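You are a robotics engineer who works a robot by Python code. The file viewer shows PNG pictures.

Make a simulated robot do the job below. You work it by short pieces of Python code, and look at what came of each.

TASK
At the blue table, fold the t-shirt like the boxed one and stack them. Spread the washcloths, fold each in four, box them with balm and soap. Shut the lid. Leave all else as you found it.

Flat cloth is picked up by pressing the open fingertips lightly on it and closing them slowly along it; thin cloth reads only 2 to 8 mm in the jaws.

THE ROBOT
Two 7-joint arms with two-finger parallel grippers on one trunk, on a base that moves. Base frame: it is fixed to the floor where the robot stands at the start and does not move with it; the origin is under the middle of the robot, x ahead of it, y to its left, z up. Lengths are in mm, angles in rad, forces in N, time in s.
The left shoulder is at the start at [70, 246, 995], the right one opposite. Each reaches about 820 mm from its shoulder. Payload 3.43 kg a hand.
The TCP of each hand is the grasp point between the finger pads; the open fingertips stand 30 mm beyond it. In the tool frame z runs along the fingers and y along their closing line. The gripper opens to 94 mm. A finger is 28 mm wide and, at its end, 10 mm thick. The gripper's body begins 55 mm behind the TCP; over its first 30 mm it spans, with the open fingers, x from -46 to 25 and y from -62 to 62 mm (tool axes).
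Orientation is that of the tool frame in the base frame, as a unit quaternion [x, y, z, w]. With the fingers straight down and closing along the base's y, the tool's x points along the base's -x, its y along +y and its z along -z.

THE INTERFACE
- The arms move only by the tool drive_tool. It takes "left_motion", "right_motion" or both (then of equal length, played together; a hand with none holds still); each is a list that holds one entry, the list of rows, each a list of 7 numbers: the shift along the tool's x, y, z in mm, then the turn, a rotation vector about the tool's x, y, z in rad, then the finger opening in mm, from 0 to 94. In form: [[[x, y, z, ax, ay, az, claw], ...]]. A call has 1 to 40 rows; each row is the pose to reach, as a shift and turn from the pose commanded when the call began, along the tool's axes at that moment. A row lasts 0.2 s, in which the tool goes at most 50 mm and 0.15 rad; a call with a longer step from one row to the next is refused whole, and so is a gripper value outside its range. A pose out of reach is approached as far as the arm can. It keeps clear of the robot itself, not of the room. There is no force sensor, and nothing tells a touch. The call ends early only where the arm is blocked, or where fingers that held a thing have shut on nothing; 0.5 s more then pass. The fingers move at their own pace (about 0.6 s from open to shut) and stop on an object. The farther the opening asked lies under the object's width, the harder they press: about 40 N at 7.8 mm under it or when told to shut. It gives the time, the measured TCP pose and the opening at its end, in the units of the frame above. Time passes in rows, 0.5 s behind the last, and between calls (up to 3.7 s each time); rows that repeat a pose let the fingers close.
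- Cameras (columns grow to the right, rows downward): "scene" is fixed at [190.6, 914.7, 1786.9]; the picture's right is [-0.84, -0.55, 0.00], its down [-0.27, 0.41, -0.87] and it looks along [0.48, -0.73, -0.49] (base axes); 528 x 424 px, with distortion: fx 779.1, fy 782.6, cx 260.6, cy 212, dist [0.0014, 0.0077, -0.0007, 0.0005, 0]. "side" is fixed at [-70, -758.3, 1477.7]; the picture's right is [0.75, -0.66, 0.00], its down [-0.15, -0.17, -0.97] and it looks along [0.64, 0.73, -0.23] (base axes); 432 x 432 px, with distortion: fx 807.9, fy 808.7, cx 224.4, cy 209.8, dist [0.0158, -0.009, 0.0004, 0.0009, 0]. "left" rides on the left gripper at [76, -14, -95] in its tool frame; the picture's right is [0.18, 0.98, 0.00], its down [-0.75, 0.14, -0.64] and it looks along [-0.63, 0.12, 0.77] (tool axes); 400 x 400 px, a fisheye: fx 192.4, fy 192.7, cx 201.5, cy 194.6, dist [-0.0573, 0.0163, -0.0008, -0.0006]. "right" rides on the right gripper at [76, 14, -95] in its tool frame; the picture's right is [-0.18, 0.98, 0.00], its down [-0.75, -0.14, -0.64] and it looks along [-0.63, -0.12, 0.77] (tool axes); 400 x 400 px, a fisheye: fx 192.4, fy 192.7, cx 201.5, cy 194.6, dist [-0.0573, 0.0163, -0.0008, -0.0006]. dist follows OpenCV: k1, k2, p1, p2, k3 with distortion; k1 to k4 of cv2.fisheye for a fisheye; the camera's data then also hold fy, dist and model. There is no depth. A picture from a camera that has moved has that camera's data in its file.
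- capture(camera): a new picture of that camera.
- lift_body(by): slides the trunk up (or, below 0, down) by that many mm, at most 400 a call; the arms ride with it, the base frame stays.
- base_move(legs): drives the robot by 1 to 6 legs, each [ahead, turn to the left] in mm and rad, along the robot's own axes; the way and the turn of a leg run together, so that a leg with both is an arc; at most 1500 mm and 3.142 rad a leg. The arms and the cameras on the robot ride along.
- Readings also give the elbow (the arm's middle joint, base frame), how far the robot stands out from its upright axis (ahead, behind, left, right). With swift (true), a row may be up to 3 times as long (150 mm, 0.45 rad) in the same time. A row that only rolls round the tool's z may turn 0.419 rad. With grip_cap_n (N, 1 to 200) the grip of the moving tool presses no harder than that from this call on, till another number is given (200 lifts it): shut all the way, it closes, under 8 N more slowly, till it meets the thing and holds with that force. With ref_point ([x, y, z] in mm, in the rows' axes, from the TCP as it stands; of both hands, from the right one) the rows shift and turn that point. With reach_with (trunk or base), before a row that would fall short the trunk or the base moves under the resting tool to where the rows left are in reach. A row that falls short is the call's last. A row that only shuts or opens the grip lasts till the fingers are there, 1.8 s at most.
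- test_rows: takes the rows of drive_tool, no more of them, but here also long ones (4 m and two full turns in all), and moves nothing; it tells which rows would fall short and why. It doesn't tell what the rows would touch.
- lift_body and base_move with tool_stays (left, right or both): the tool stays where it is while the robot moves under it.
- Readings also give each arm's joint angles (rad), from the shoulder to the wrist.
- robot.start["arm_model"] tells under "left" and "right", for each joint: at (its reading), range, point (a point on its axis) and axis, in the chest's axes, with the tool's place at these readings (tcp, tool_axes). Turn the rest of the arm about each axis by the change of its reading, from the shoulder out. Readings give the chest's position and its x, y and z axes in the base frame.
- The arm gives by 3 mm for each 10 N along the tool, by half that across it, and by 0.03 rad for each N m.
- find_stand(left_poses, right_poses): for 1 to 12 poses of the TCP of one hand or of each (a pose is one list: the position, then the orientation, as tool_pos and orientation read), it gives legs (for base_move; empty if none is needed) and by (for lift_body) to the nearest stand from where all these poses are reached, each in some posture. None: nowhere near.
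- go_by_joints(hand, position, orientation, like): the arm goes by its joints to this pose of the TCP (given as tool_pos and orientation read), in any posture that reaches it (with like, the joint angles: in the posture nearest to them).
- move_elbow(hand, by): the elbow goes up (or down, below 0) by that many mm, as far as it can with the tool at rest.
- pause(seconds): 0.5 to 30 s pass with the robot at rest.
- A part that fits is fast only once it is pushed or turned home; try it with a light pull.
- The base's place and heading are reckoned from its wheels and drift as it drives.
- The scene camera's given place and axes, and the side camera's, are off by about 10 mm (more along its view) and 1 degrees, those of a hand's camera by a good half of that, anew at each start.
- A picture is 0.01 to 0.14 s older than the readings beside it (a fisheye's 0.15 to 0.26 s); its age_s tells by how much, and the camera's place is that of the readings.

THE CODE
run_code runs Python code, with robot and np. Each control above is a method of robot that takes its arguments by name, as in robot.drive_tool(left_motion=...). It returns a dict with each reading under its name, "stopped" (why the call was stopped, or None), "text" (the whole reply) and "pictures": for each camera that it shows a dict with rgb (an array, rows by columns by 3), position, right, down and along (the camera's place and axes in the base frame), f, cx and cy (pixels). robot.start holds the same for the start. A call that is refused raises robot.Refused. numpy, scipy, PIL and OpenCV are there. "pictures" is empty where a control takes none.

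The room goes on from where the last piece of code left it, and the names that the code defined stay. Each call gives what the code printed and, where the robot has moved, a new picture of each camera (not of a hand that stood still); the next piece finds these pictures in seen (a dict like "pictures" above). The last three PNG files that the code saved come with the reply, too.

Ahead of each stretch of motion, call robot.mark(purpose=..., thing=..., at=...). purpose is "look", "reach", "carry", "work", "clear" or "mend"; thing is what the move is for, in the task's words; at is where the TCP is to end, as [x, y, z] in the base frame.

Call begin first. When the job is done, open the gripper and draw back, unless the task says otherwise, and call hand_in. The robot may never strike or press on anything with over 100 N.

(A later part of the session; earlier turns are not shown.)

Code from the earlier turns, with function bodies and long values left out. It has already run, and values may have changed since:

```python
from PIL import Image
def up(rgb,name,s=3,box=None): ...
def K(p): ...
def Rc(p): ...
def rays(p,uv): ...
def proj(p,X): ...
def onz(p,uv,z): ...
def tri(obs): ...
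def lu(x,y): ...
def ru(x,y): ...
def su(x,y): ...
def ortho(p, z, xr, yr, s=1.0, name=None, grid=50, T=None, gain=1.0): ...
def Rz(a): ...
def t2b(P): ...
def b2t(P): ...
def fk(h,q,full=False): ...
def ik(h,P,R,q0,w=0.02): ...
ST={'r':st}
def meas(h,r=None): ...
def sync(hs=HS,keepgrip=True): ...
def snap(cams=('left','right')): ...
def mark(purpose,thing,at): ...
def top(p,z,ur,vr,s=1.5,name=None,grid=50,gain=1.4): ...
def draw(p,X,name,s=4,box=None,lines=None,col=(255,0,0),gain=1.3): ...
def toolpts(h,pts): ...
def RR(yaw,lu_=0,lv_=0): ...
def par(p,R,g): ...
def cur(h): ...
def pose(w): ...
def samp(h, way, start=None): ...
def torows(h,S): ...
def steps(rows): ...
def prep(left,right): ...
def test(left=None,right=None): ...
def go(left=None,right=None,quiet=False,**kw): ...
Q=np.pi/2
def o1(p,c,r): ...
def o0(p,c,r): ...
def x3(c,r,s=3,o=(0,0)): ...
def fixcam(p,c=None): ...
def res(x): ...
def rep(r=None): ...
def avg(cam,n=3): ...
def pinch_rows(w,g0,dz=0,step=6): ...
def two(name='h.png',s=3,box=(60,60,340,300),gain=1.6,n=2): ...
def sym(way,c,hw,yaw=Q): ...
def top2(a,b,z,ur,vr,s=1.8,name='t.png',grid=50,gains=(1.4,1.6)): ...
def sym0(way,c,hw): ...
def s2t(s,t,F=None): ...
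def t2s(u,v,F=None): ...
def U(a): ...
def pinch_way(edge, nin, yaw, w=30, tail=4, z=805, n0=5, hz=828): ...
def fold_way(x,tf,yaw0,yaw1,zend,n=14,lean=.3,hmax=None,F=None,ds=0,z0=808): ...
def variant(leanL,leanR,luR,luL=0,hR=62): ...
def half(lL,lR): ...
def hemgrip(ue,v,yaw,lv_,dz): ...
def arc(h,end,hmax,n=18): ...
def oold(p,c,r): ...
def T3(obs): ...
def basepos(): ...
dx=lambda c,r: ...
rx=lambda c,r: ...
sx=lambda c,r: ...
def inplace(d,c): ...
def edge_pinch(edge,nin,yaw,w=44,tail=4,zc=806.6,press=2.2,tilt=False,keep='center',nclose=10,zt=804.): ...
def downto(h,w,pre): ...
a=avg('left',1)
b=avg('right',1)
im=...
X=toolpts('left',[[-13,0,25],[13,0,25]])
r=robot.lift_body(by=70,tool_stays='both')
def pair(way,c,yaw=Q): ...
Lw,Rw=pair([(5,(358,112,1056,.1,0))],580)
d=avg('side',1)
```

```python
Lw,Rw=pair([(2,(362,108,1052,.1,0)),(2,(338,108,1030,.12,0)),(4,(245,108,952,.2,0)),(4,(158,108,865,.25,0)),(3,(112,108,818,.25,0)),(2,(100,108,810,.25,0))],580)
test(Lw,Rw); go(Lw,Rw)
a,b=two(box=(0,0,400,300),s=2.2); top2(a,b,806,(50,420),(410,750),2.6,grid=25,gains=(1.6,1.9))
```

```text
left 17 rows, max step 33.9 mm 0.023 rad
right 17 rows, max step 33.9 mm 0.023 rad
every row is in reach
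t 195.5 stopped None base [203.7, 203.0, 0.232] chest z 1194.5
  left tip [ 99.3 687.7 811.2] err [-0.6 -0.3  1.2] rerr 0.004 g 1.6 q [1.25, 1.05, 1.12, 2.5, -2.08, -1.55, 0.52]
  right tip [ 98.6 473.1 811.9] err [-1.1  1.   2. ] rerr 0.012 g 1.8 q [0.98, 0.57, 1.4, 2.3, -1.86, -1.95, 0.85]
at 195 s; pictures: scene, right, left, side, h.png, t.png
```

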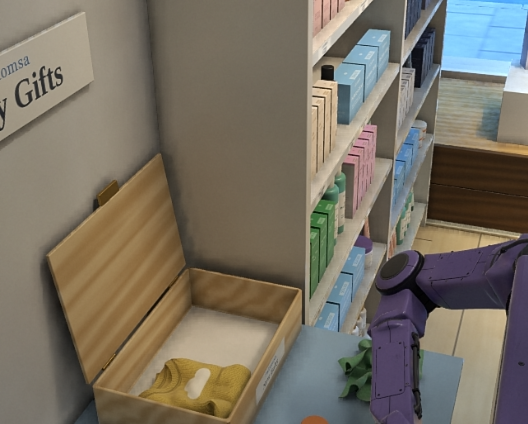

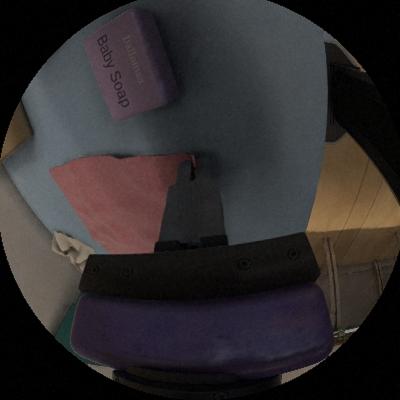

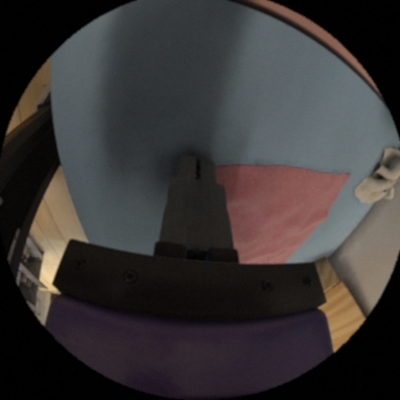

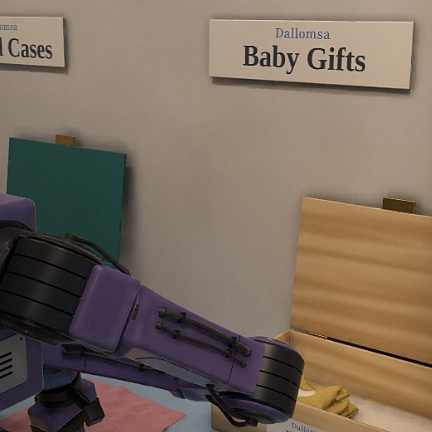

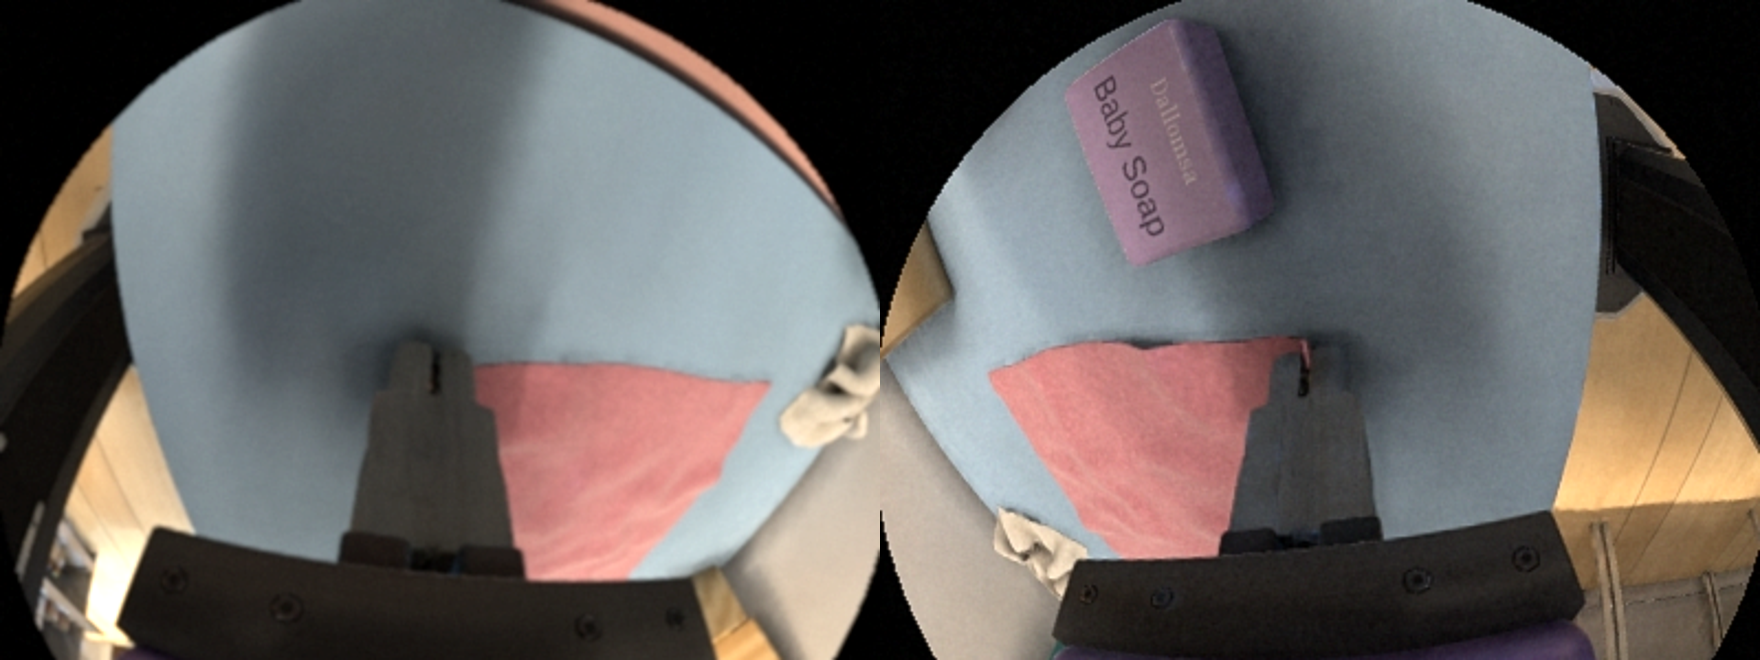

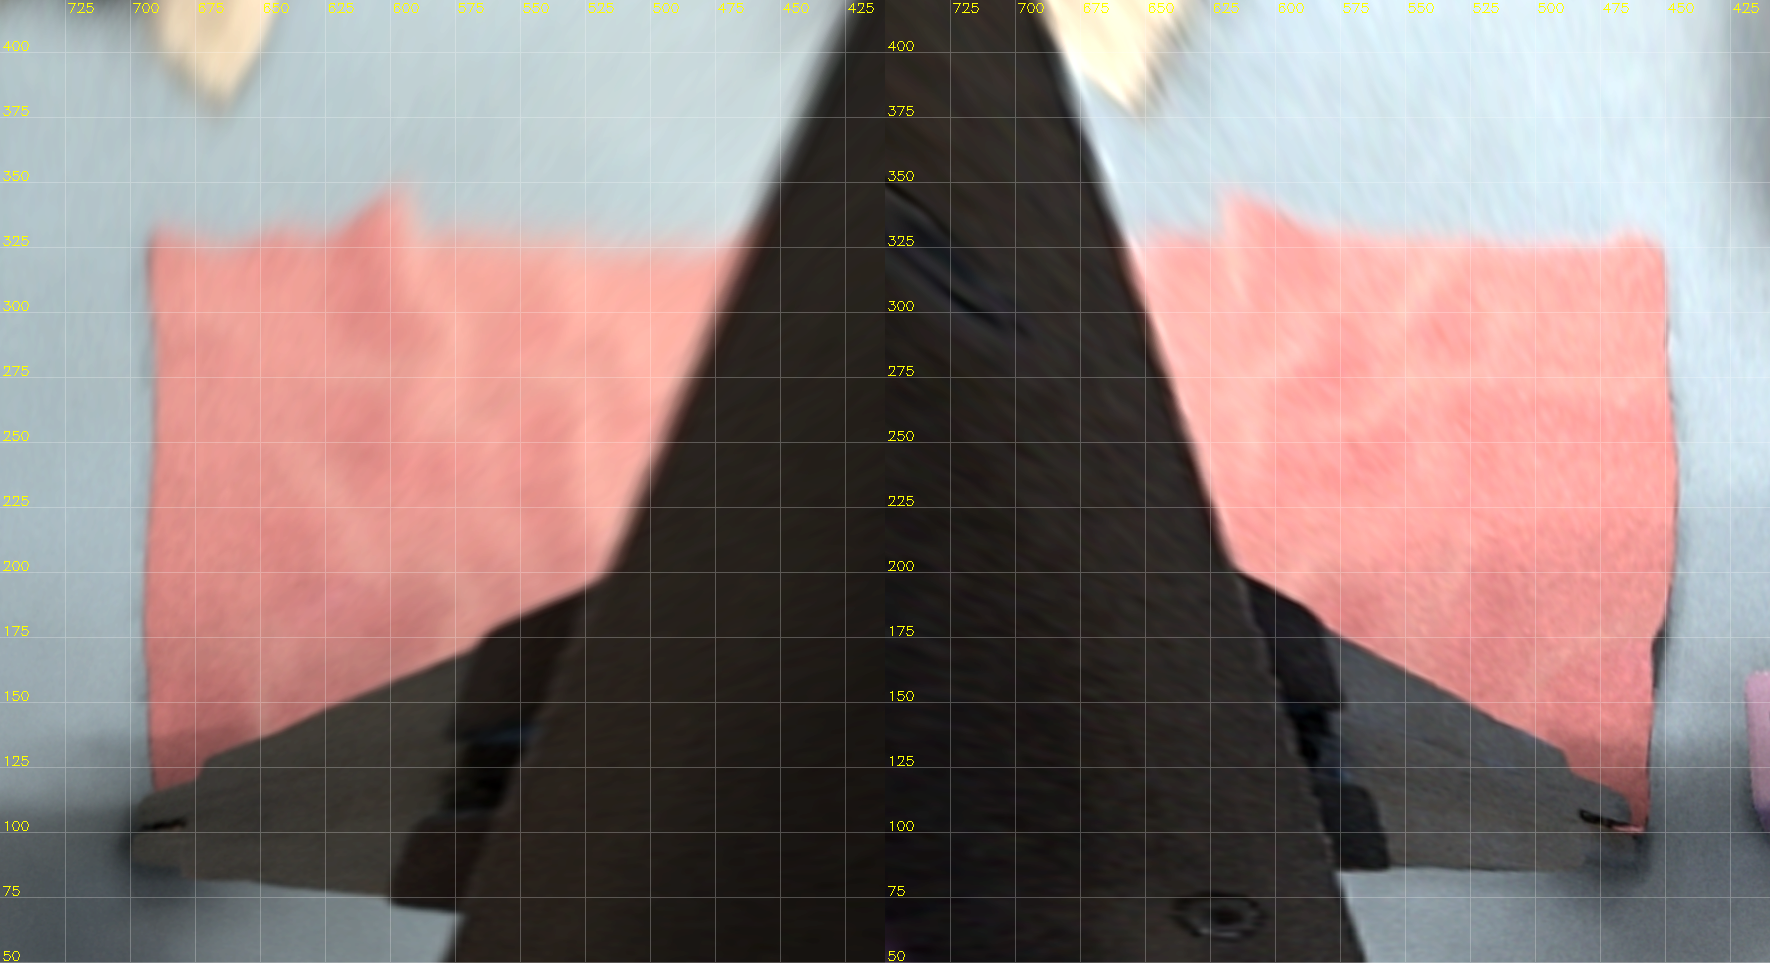

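```python
mark('clear','pink washcloth',[305,467,905])
Lw,Rw=pair([(2,(96,107,811,.15,18)),(2,(84,107,812,.05,22)),(2,(84,107,845,0,26)),(8,(300,106,885,-.05,42))],576)
Lw[0][1][1]=687.5; Rw[0][1][1]=473; Lw[1][1][1]=686; Rw[1][1][1]=472
go(Lw,Rw)
a,b=avg('left',4),avg('right',4); top2(a,b,806,(50,420),(410,750),2.6,grid=25,gains=(1.4,1.6))
d=avg('side',3); draw(d,None,'d.png',6,(20,330,230,432),gain=1.5)
```

```text
t 199.0 stopped None base [203.7, 203.0, 0.232] chest z 1194.5
  left tip [299.7 682.8 886. ] err [-0.4  0.8  1. ] rerr 0.004 g 41.5 q [1.5, 0.74, 1.4, 1.73, -1.12, -1.66, -0.09]
  right tip [299.1 470.3 886. ] err [-0.8  0.2  1. ] rerr 0.007 g 42.8 q [1.2, 0.44, 1.76, 1.59, -1.21, -1.98, 0.21]
at 199 s; pictures: scene, right, left, side, t.png, d.png
```

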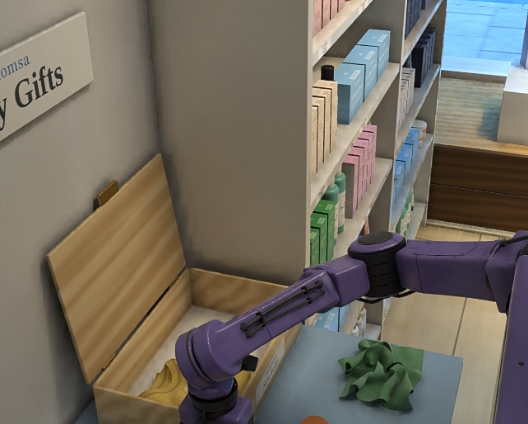

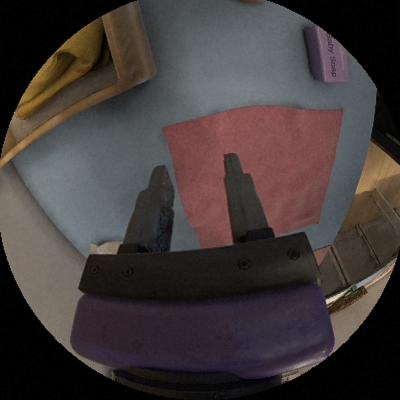

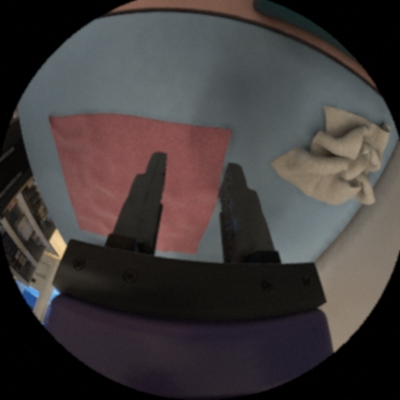

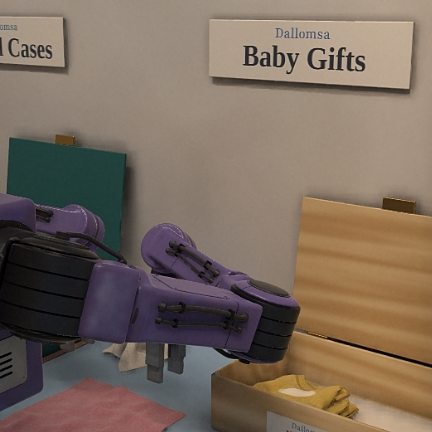

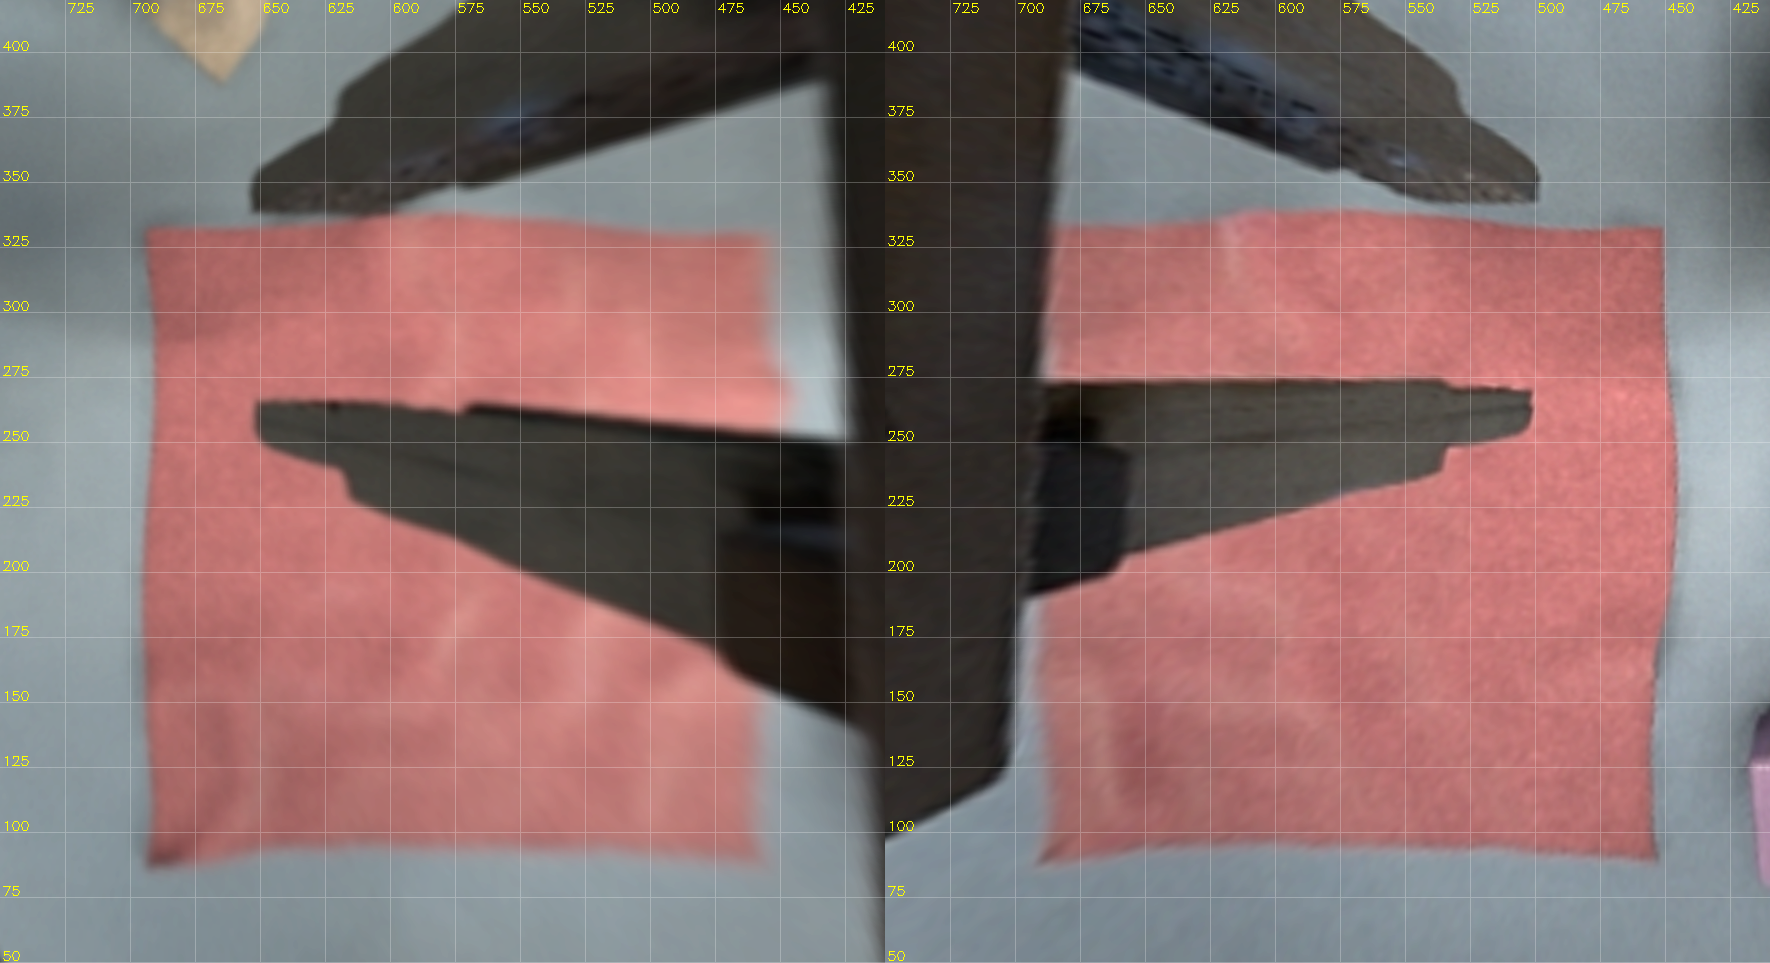

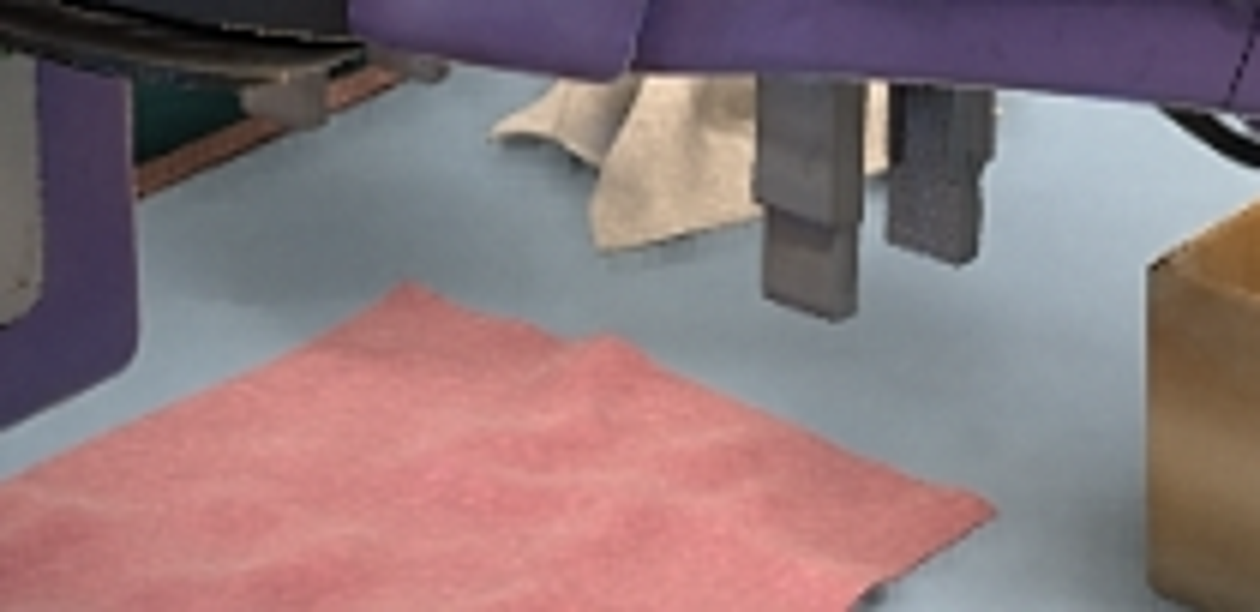

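```python
Lc=edge_pinch([332,679],U(np.pi),-Q,w=28,tilt=True,keep='outer',nclose=7); Rc_=edge_pinch([332,466],U(np.pi),Q,w=28,tilt=True,keep='outer',nclose=7)
def approach(h,w,n=4,dz=18):
    up_=np.array(w,float); up_[2]+=dz
    return samp(h,[(n,up_),(3,w)])
A=np.vstack([approach('left',Lc[0]),Lc[1:]]); B=np.vstack([approach('right',Rc_[0]),Rc_[1:]])
mark('reach','pink washcloth',[331,466,830])
test(A,B); go(A,B); a,b=two(box=(0,0,400,300),s=2.2); top2(a,b,806,(50,420),(410,750),2.6,grid=25,gains=(1.4,1.6))
```

```text
left 16 rows, max step 22.5 mm 0.031 rad
right 16 rows, max step 22.5 mm 0.031 rad
every row is in reach
t 202.8 stopped None base [203.7, 203.0, 0.232] chest z 1194.0
  left tip [330.  680.2 806.1] err [-1.1  1.2  1.9] rerr 0.006 g 0.0 q [1.34, 0.54, 1.4, 1.34, -1.1, -1.62, -0.3]
  right tip [329.  466.1 806.3] err [-1.8  0.1  2. ] rerr 0.010 g 0.0 q [1.1, 0.29, 1.76, 1.19, -1.26, -1.89, -0.07]
at 203 s; pictures: scene, right, left, side, h.png, t.png
```

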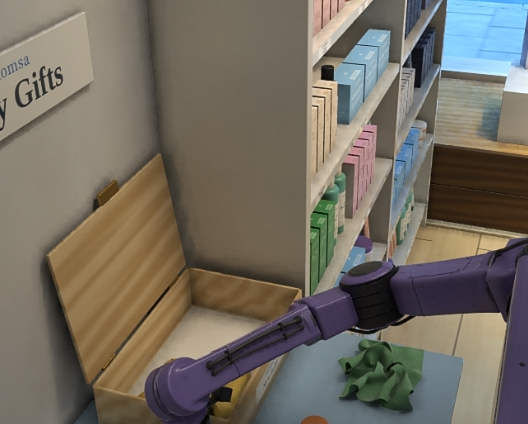

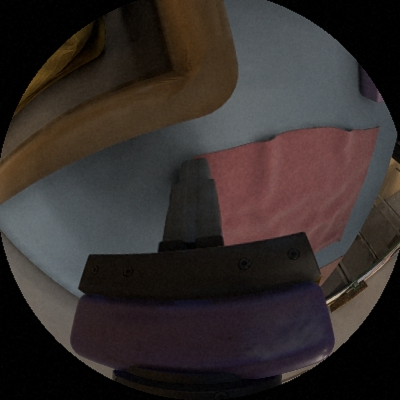

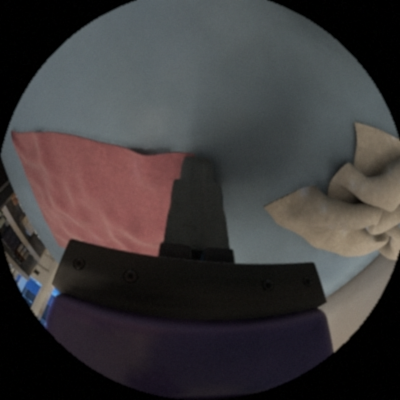

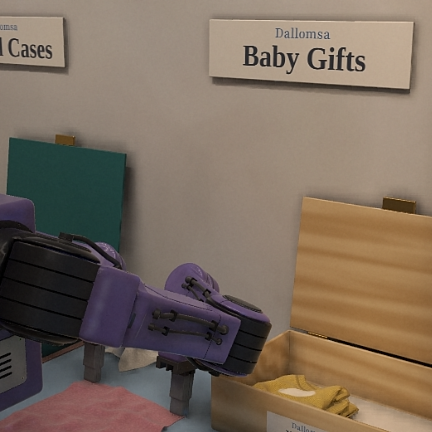

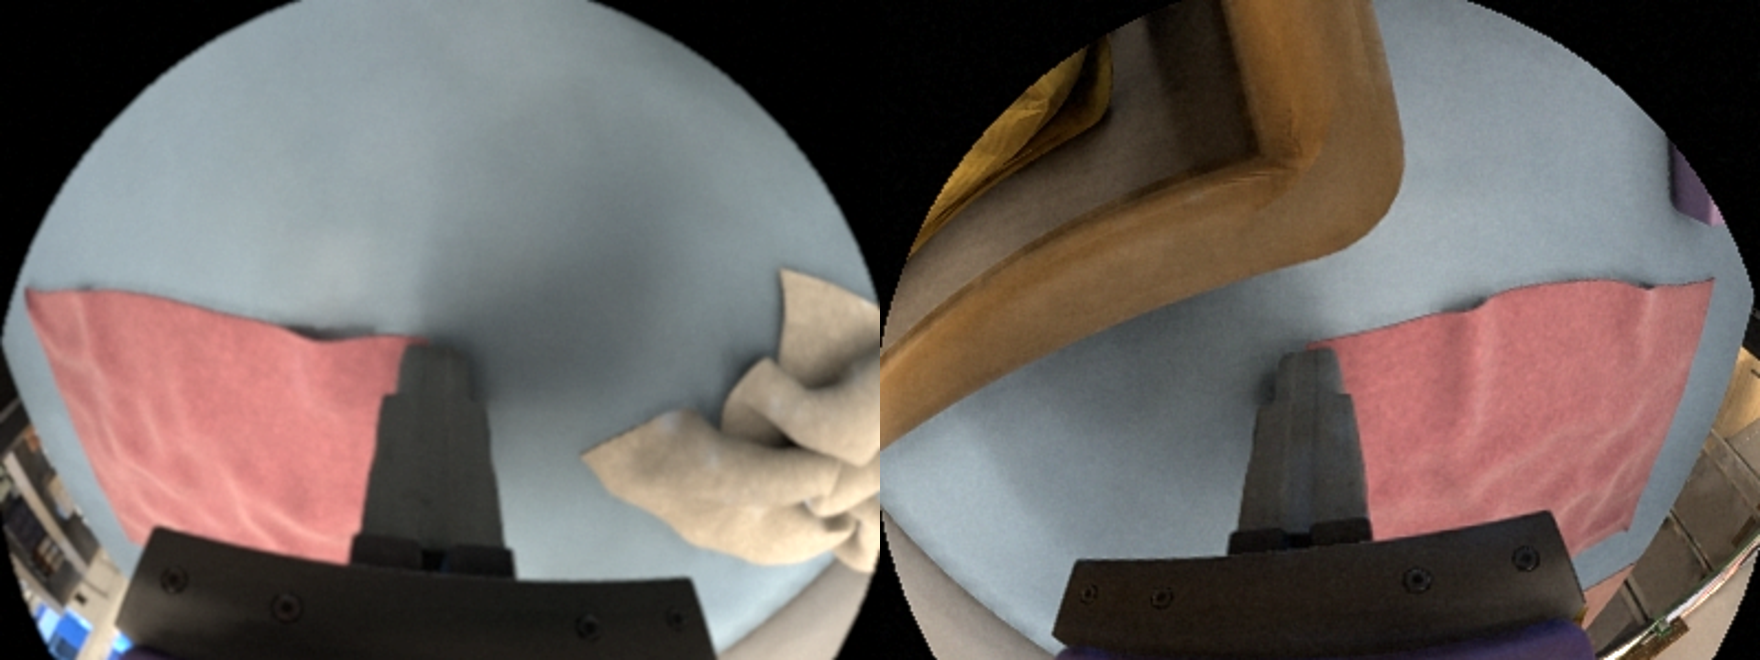

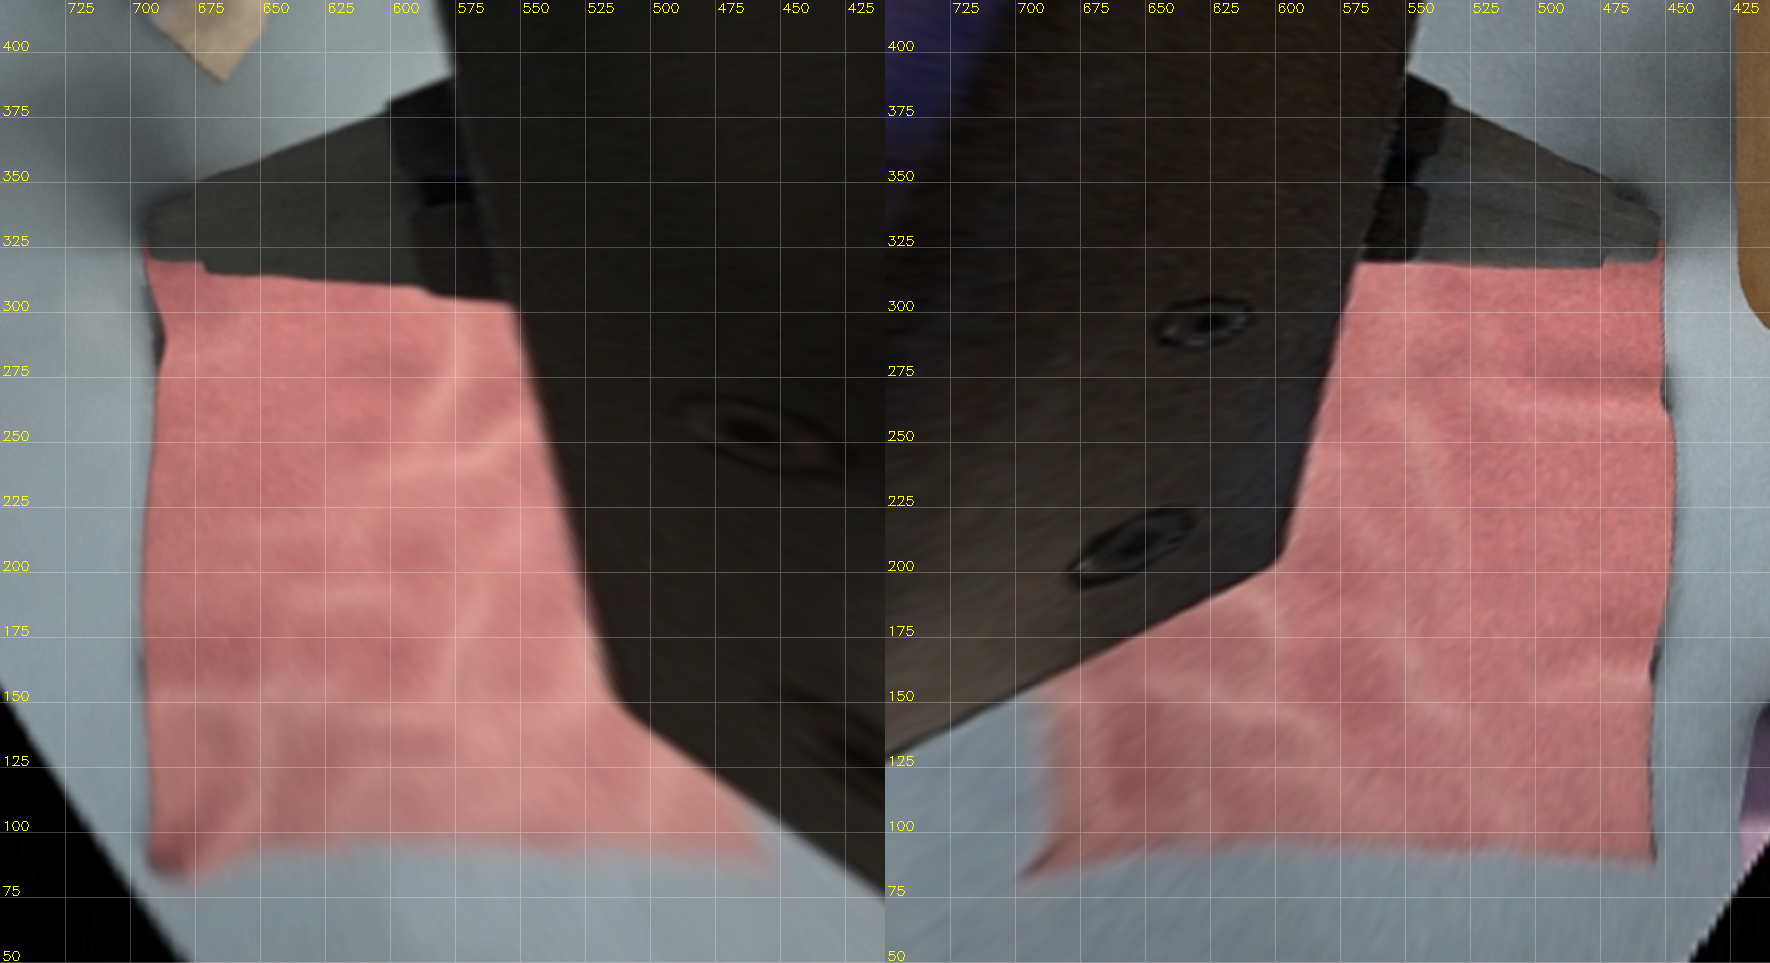

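```python
Lc=edge_pinch([331,679],U(np.pi),-Q,w=46,tilt=True,keep='center',nclose=10,zt=804.9,press=3); Rc_=edge_pinch([331,466],U(np.pi),Q,w=46,tilt=True,keep='center',nclose=10,zt=804.9,press=3)
def relift(h):
    w=cur(h); w[2]=816; w[6]=10; return [(2,w)]
A=np.vstack([downto('left',Lc[0],relift('left')),Lc[1:]]); B=np.vstack([downto('right',Rc_[0],relift('right')),Rc_[1:]])
mark('mend','pink washcloth',[309,466,830])
go(A[:12],B[:12]); a,b=two(box=(110,100,290,220),s=5,name='h0.png')
```

```text
t 205.4 stopped None base [203.7, 203.0, 0.232] chest z 1194.0
  left tip [308.7 679.3 805.7] err [-1.   0.3  2.7] rerr 0.008 g 26.8 q [1.35, 0.65, 1.37, 1.57, -1.29, -1.5, -0.19]
  right tip [308.5 466.9 806.8] err [-1.1  0.7  3.8] rerr 0.008 g 27.1 q [1.06, 0.39, 1.74, 1.44, -1.42, -1.82, 0.05]
at 205 s; pictures: scene, right, left, side, h0.png
```

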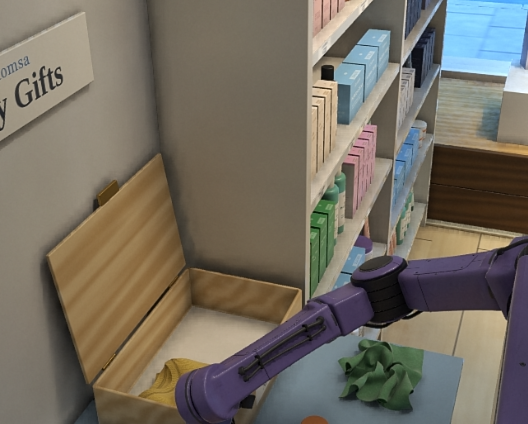

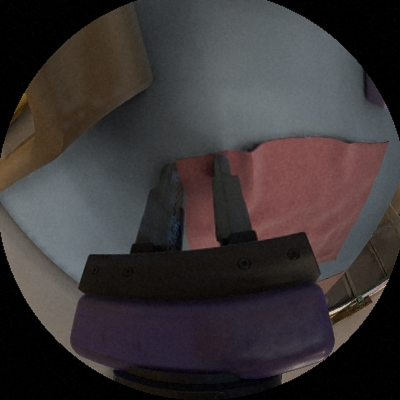

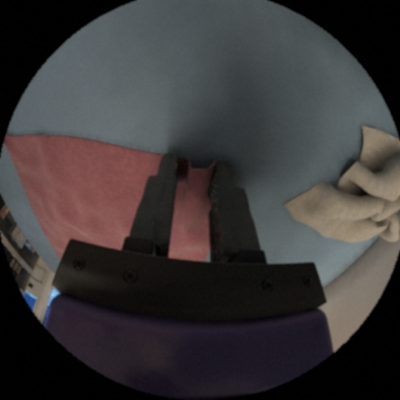

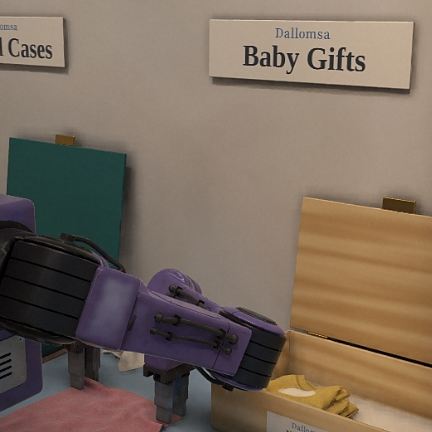

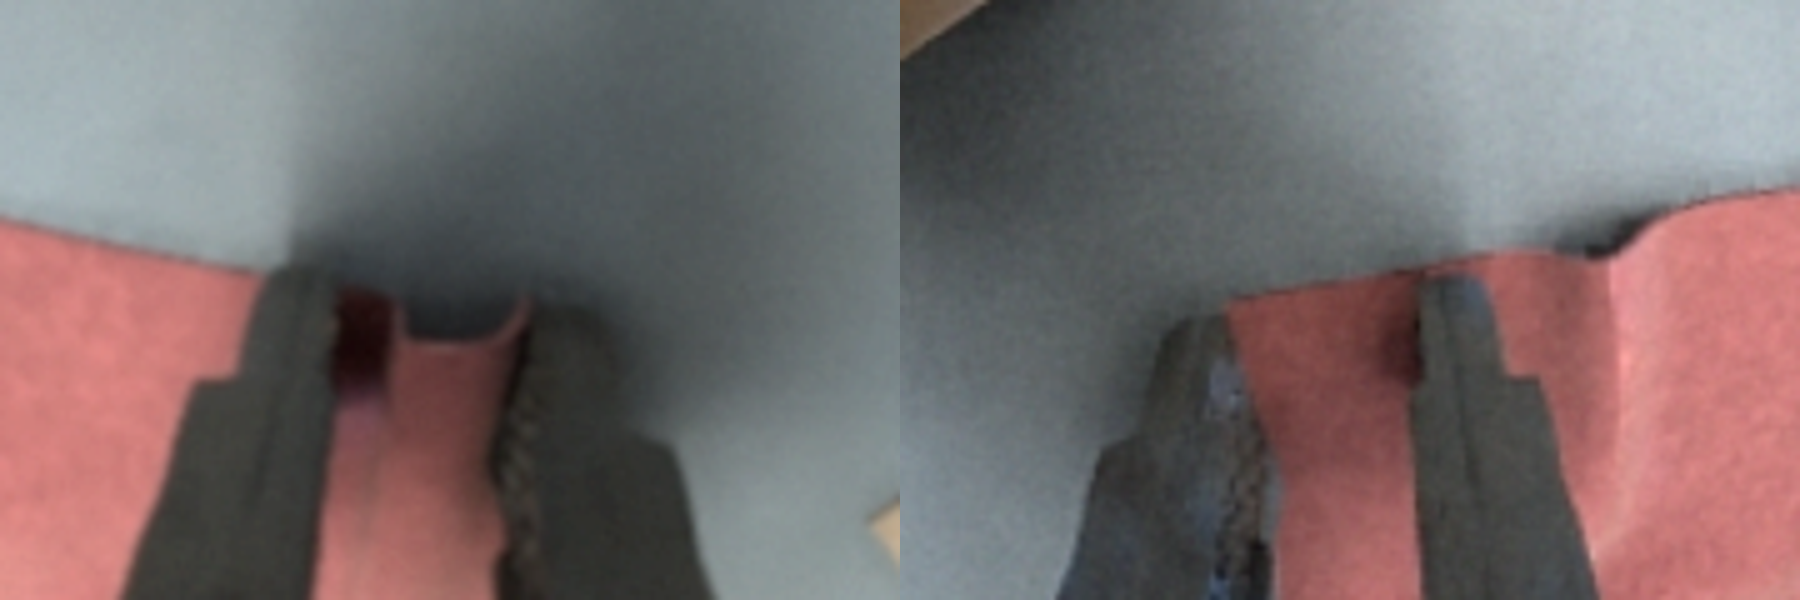

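```python
go(A[12:],B[12:]); a,b=two(box=(110,100,290,220),s=5,name='h0.png'); top2(a,b,806,(50,420),(410,750),2.6,grid=25,gains=(1.4,1.6))
```

```text
t 207.6 stopped None base [203.7, 203.0, 0.232] chest z 1193.9
  left tip [309.2 679.3 806.5] err [-0.4  0.2  3. ] rerr 0.006 g 8.4 q [1.35, 0.61, 1.37, 1.48, -1.16, -1.57, -0.23]
  right tip [307.5 466.5 806.4] err [-1.9  0.5  2.9] rerr 0.005 g 0.0 q [1.08, 0.35, 1.74, 1.35, -1.31, -1.86, 0.01]
at 208 s; pictures: scene, right, left, side, h0.png, t.png
```

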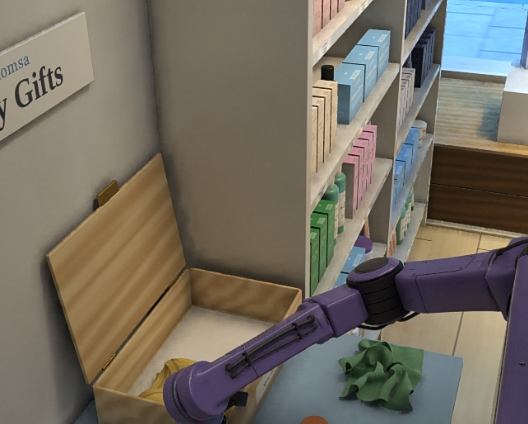

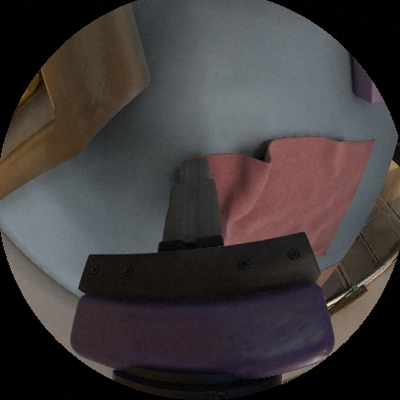

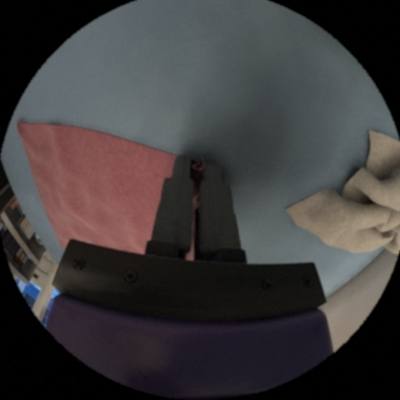

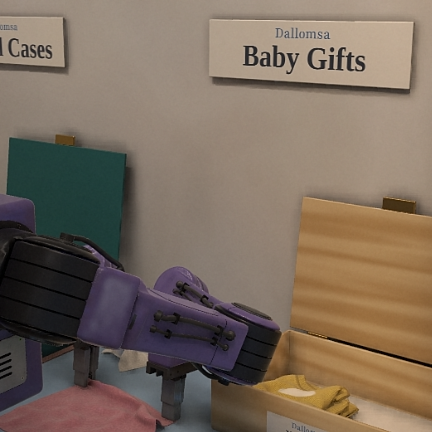

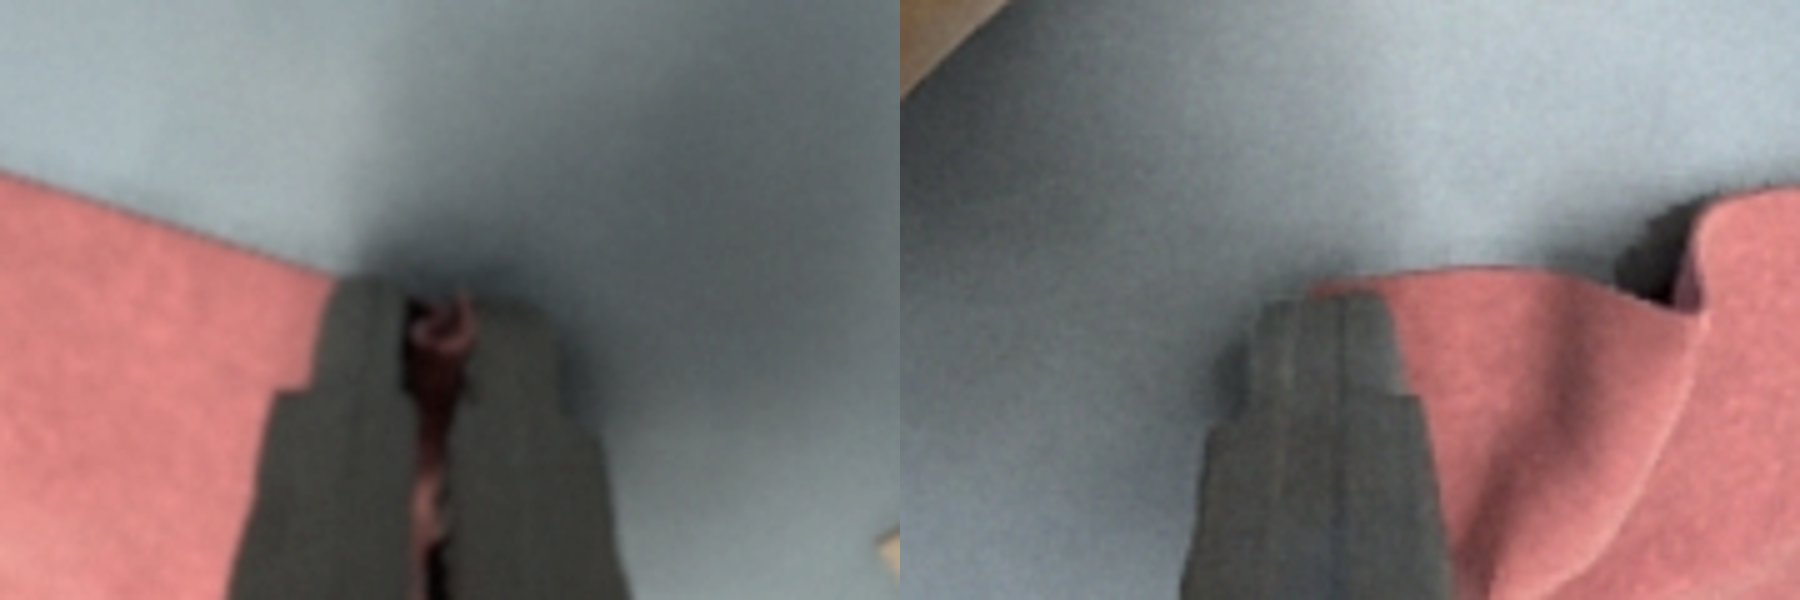

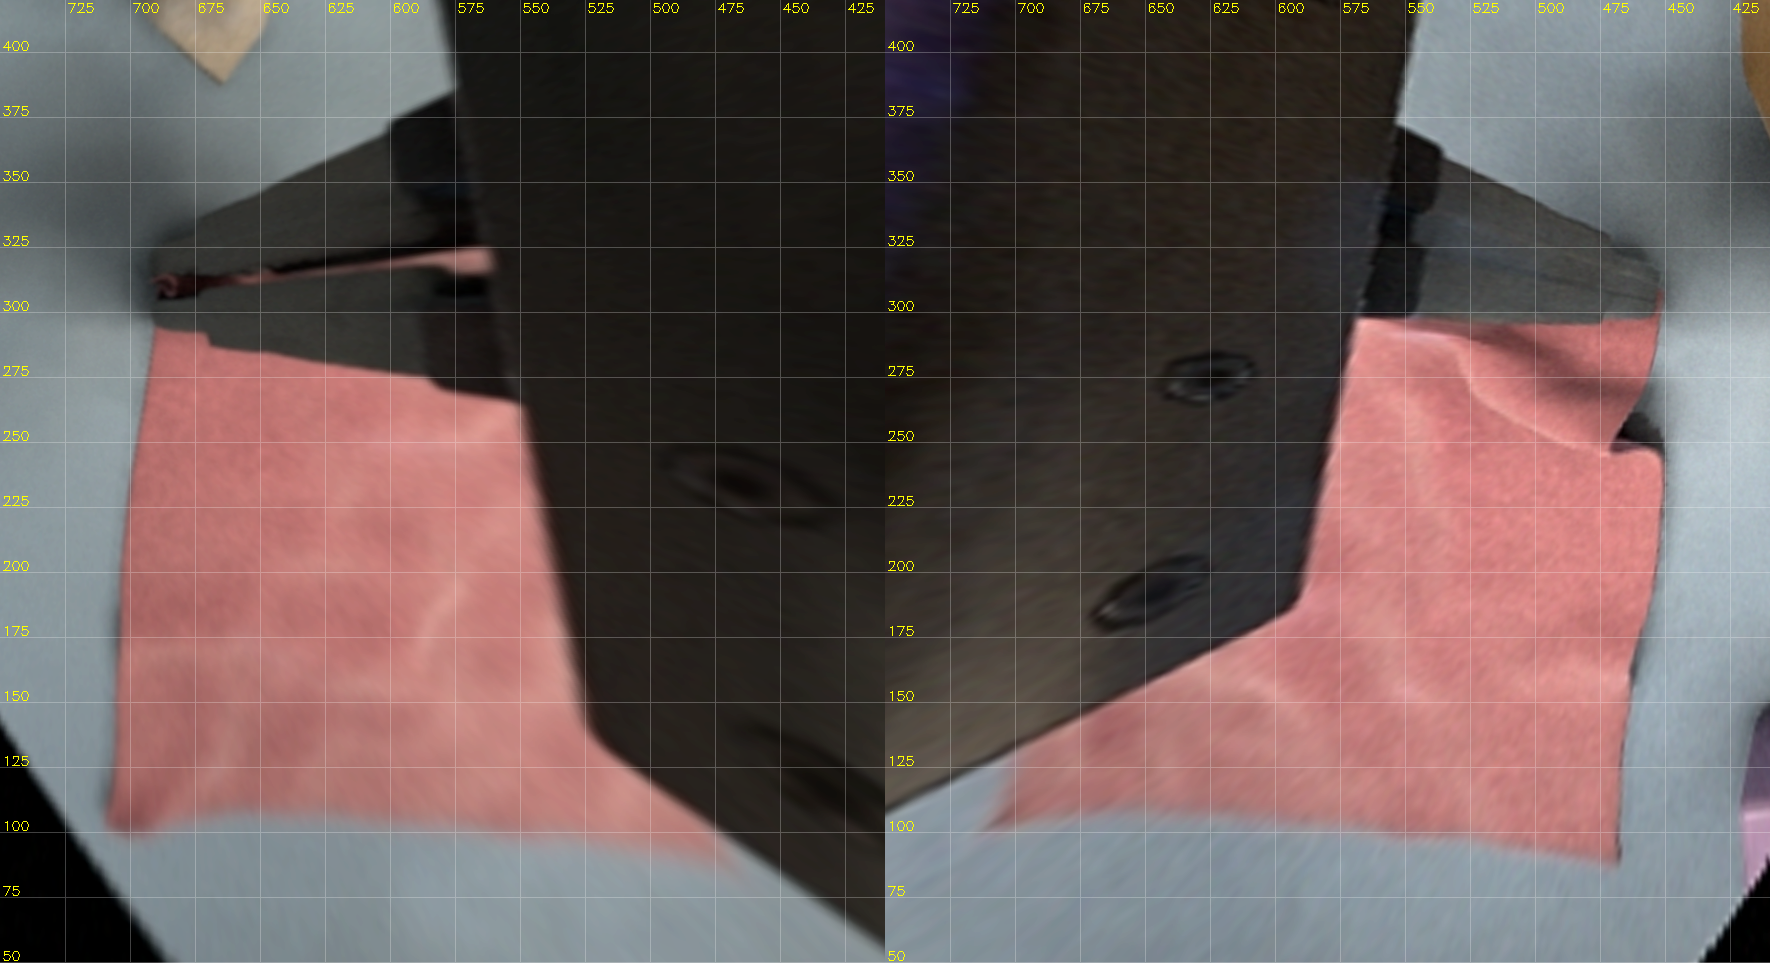

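```python
def flick(edge,nin,yaw,w=34,zc=806.8,dl=3.3,press=2.5,n=12,rise=4,gap=1.5,keep=1):
    edge=np.array(edge,float); nin=np.array(nin,float); nin/=np.linalg.norm(nin); rows=[]
    a0=np.arctan(dl/(w+6)); a1=-np.arctan(rise/(.4*w+6))
    for k in range(n+3):
        f=min(k/n,1); g=w*(1-f); gg=max(g,5)
        a=np.interp(f,[0,.18,.6,1],[a0,a0*1.1,a1,a1*.5])
        c=edge+nin*(-gap+w/2+keep*(w-gg)/2)
        z=zc-np.tan(a)*(gg/2+(6 if a<0 else 0))-press+.02*k
        rows.append([*c,z,yaw,*(a*nin),g])
    return np.array(rows)
Rc_=flick([308,467],U(np.pi),Q)
B=np.vstack([downto('right',Rc_[0],relift('right')),Rc_[1:]])
mark('mend','pink washcloth',[278,467,830])
go(None,B[:15]); b=avg('right',2); draw(b,None,'h0.png',6,(110,100,290,220),gain=1.7)
```

```text
t 211.1 stopped None base [203.7, 203.0, 0.232] chest z 1194.4
  left tip [309.2 679.3 806.5] err [-0.4  0.2  3. ] rerr 0.006 g 8.4 q [1.33, 0.61, 1.4, 1.48, -1.18, -1.59, -0.22]
  right tip [281.1 467.4 809.3] err [-1.5  0.2  2.4] rerr 0.006 g 12.8 q [1.03, 0.51, 1.67, 1.76, -1.71, -1.72, 0.24]
at 211 s; pictures: scene, right, side, h0.png
```

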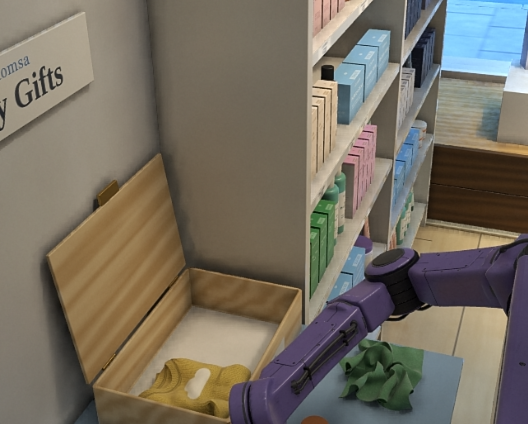

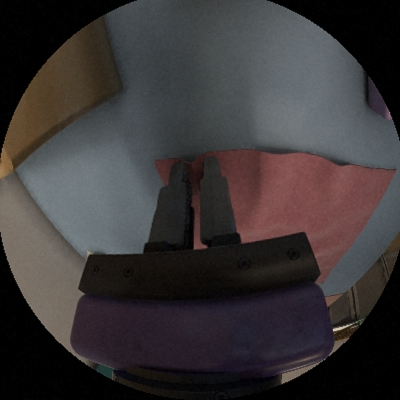

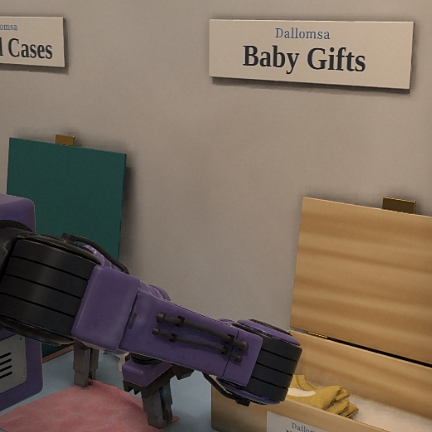

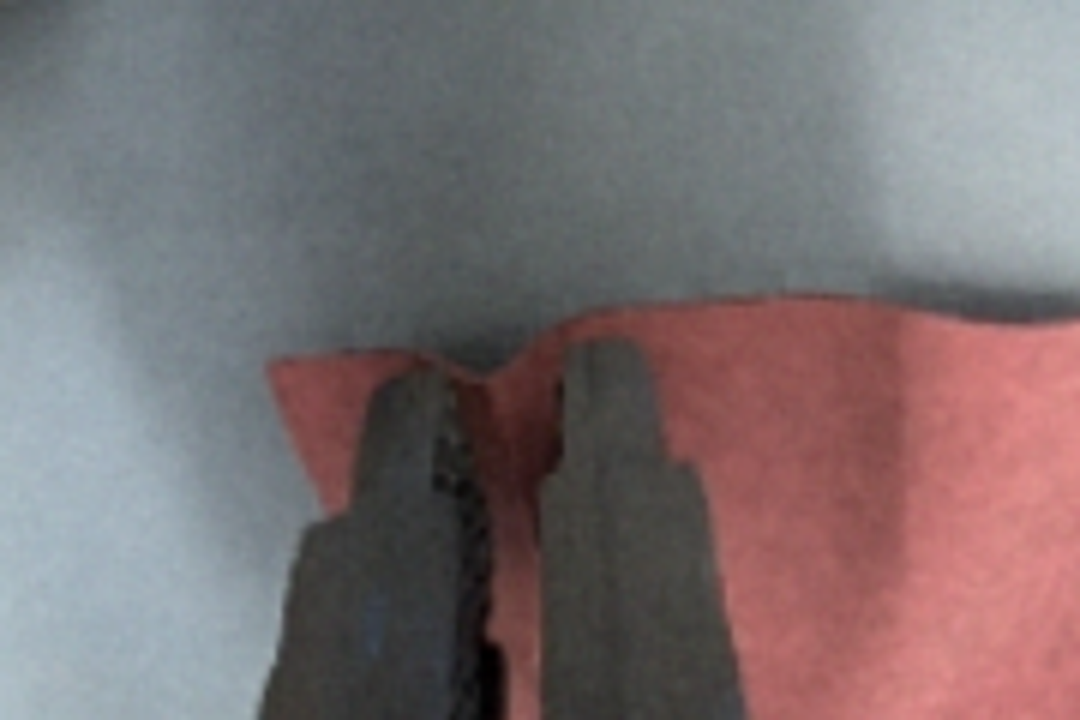

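```python
ui=275.0
def row(g,a,dz=0): return [ui+max(g,5)/2,467,806.8+np.tan(a)*(g/2+6)*(a>0)-2.6+dz,Q,a,0,g]
S=[row(20,.17),row(28,.14),row(31,.08),row(31,0,.01)]+[row(g,0,.02*i) for i,g in enumerate([28,25,22,19,16,13,10,5,0,0,0])]
go(None,np.array(S)); a,b=two(box=(110,100,290,220),s=5,name='h0.png'); top2(a,b,806,(50,420),(410,750),2.6,grid=25,gains=(1.4,1.6))
```

```text
t 214.8 stopped None base [203.7, 203.0, 0.232] chest z 1194.4
  left tip [309.2 679.3 806.5] err [-0.4  0.2  3. ] rerr 0.006 g 8.4 q [1.33, 0.61, 1.4, 1.48, -1.17, -1.59, -0.22]
  right tip [275.7 467.6 806.7] err [-1.7  0.7  2.3] rerr 0.006 g 1.9 q [1.06, 0.46, 1.69, 1.62, -1.47, -1.8, 0.16]
at 215 s; pictures: scene, right, side, h0.png, t.png
```

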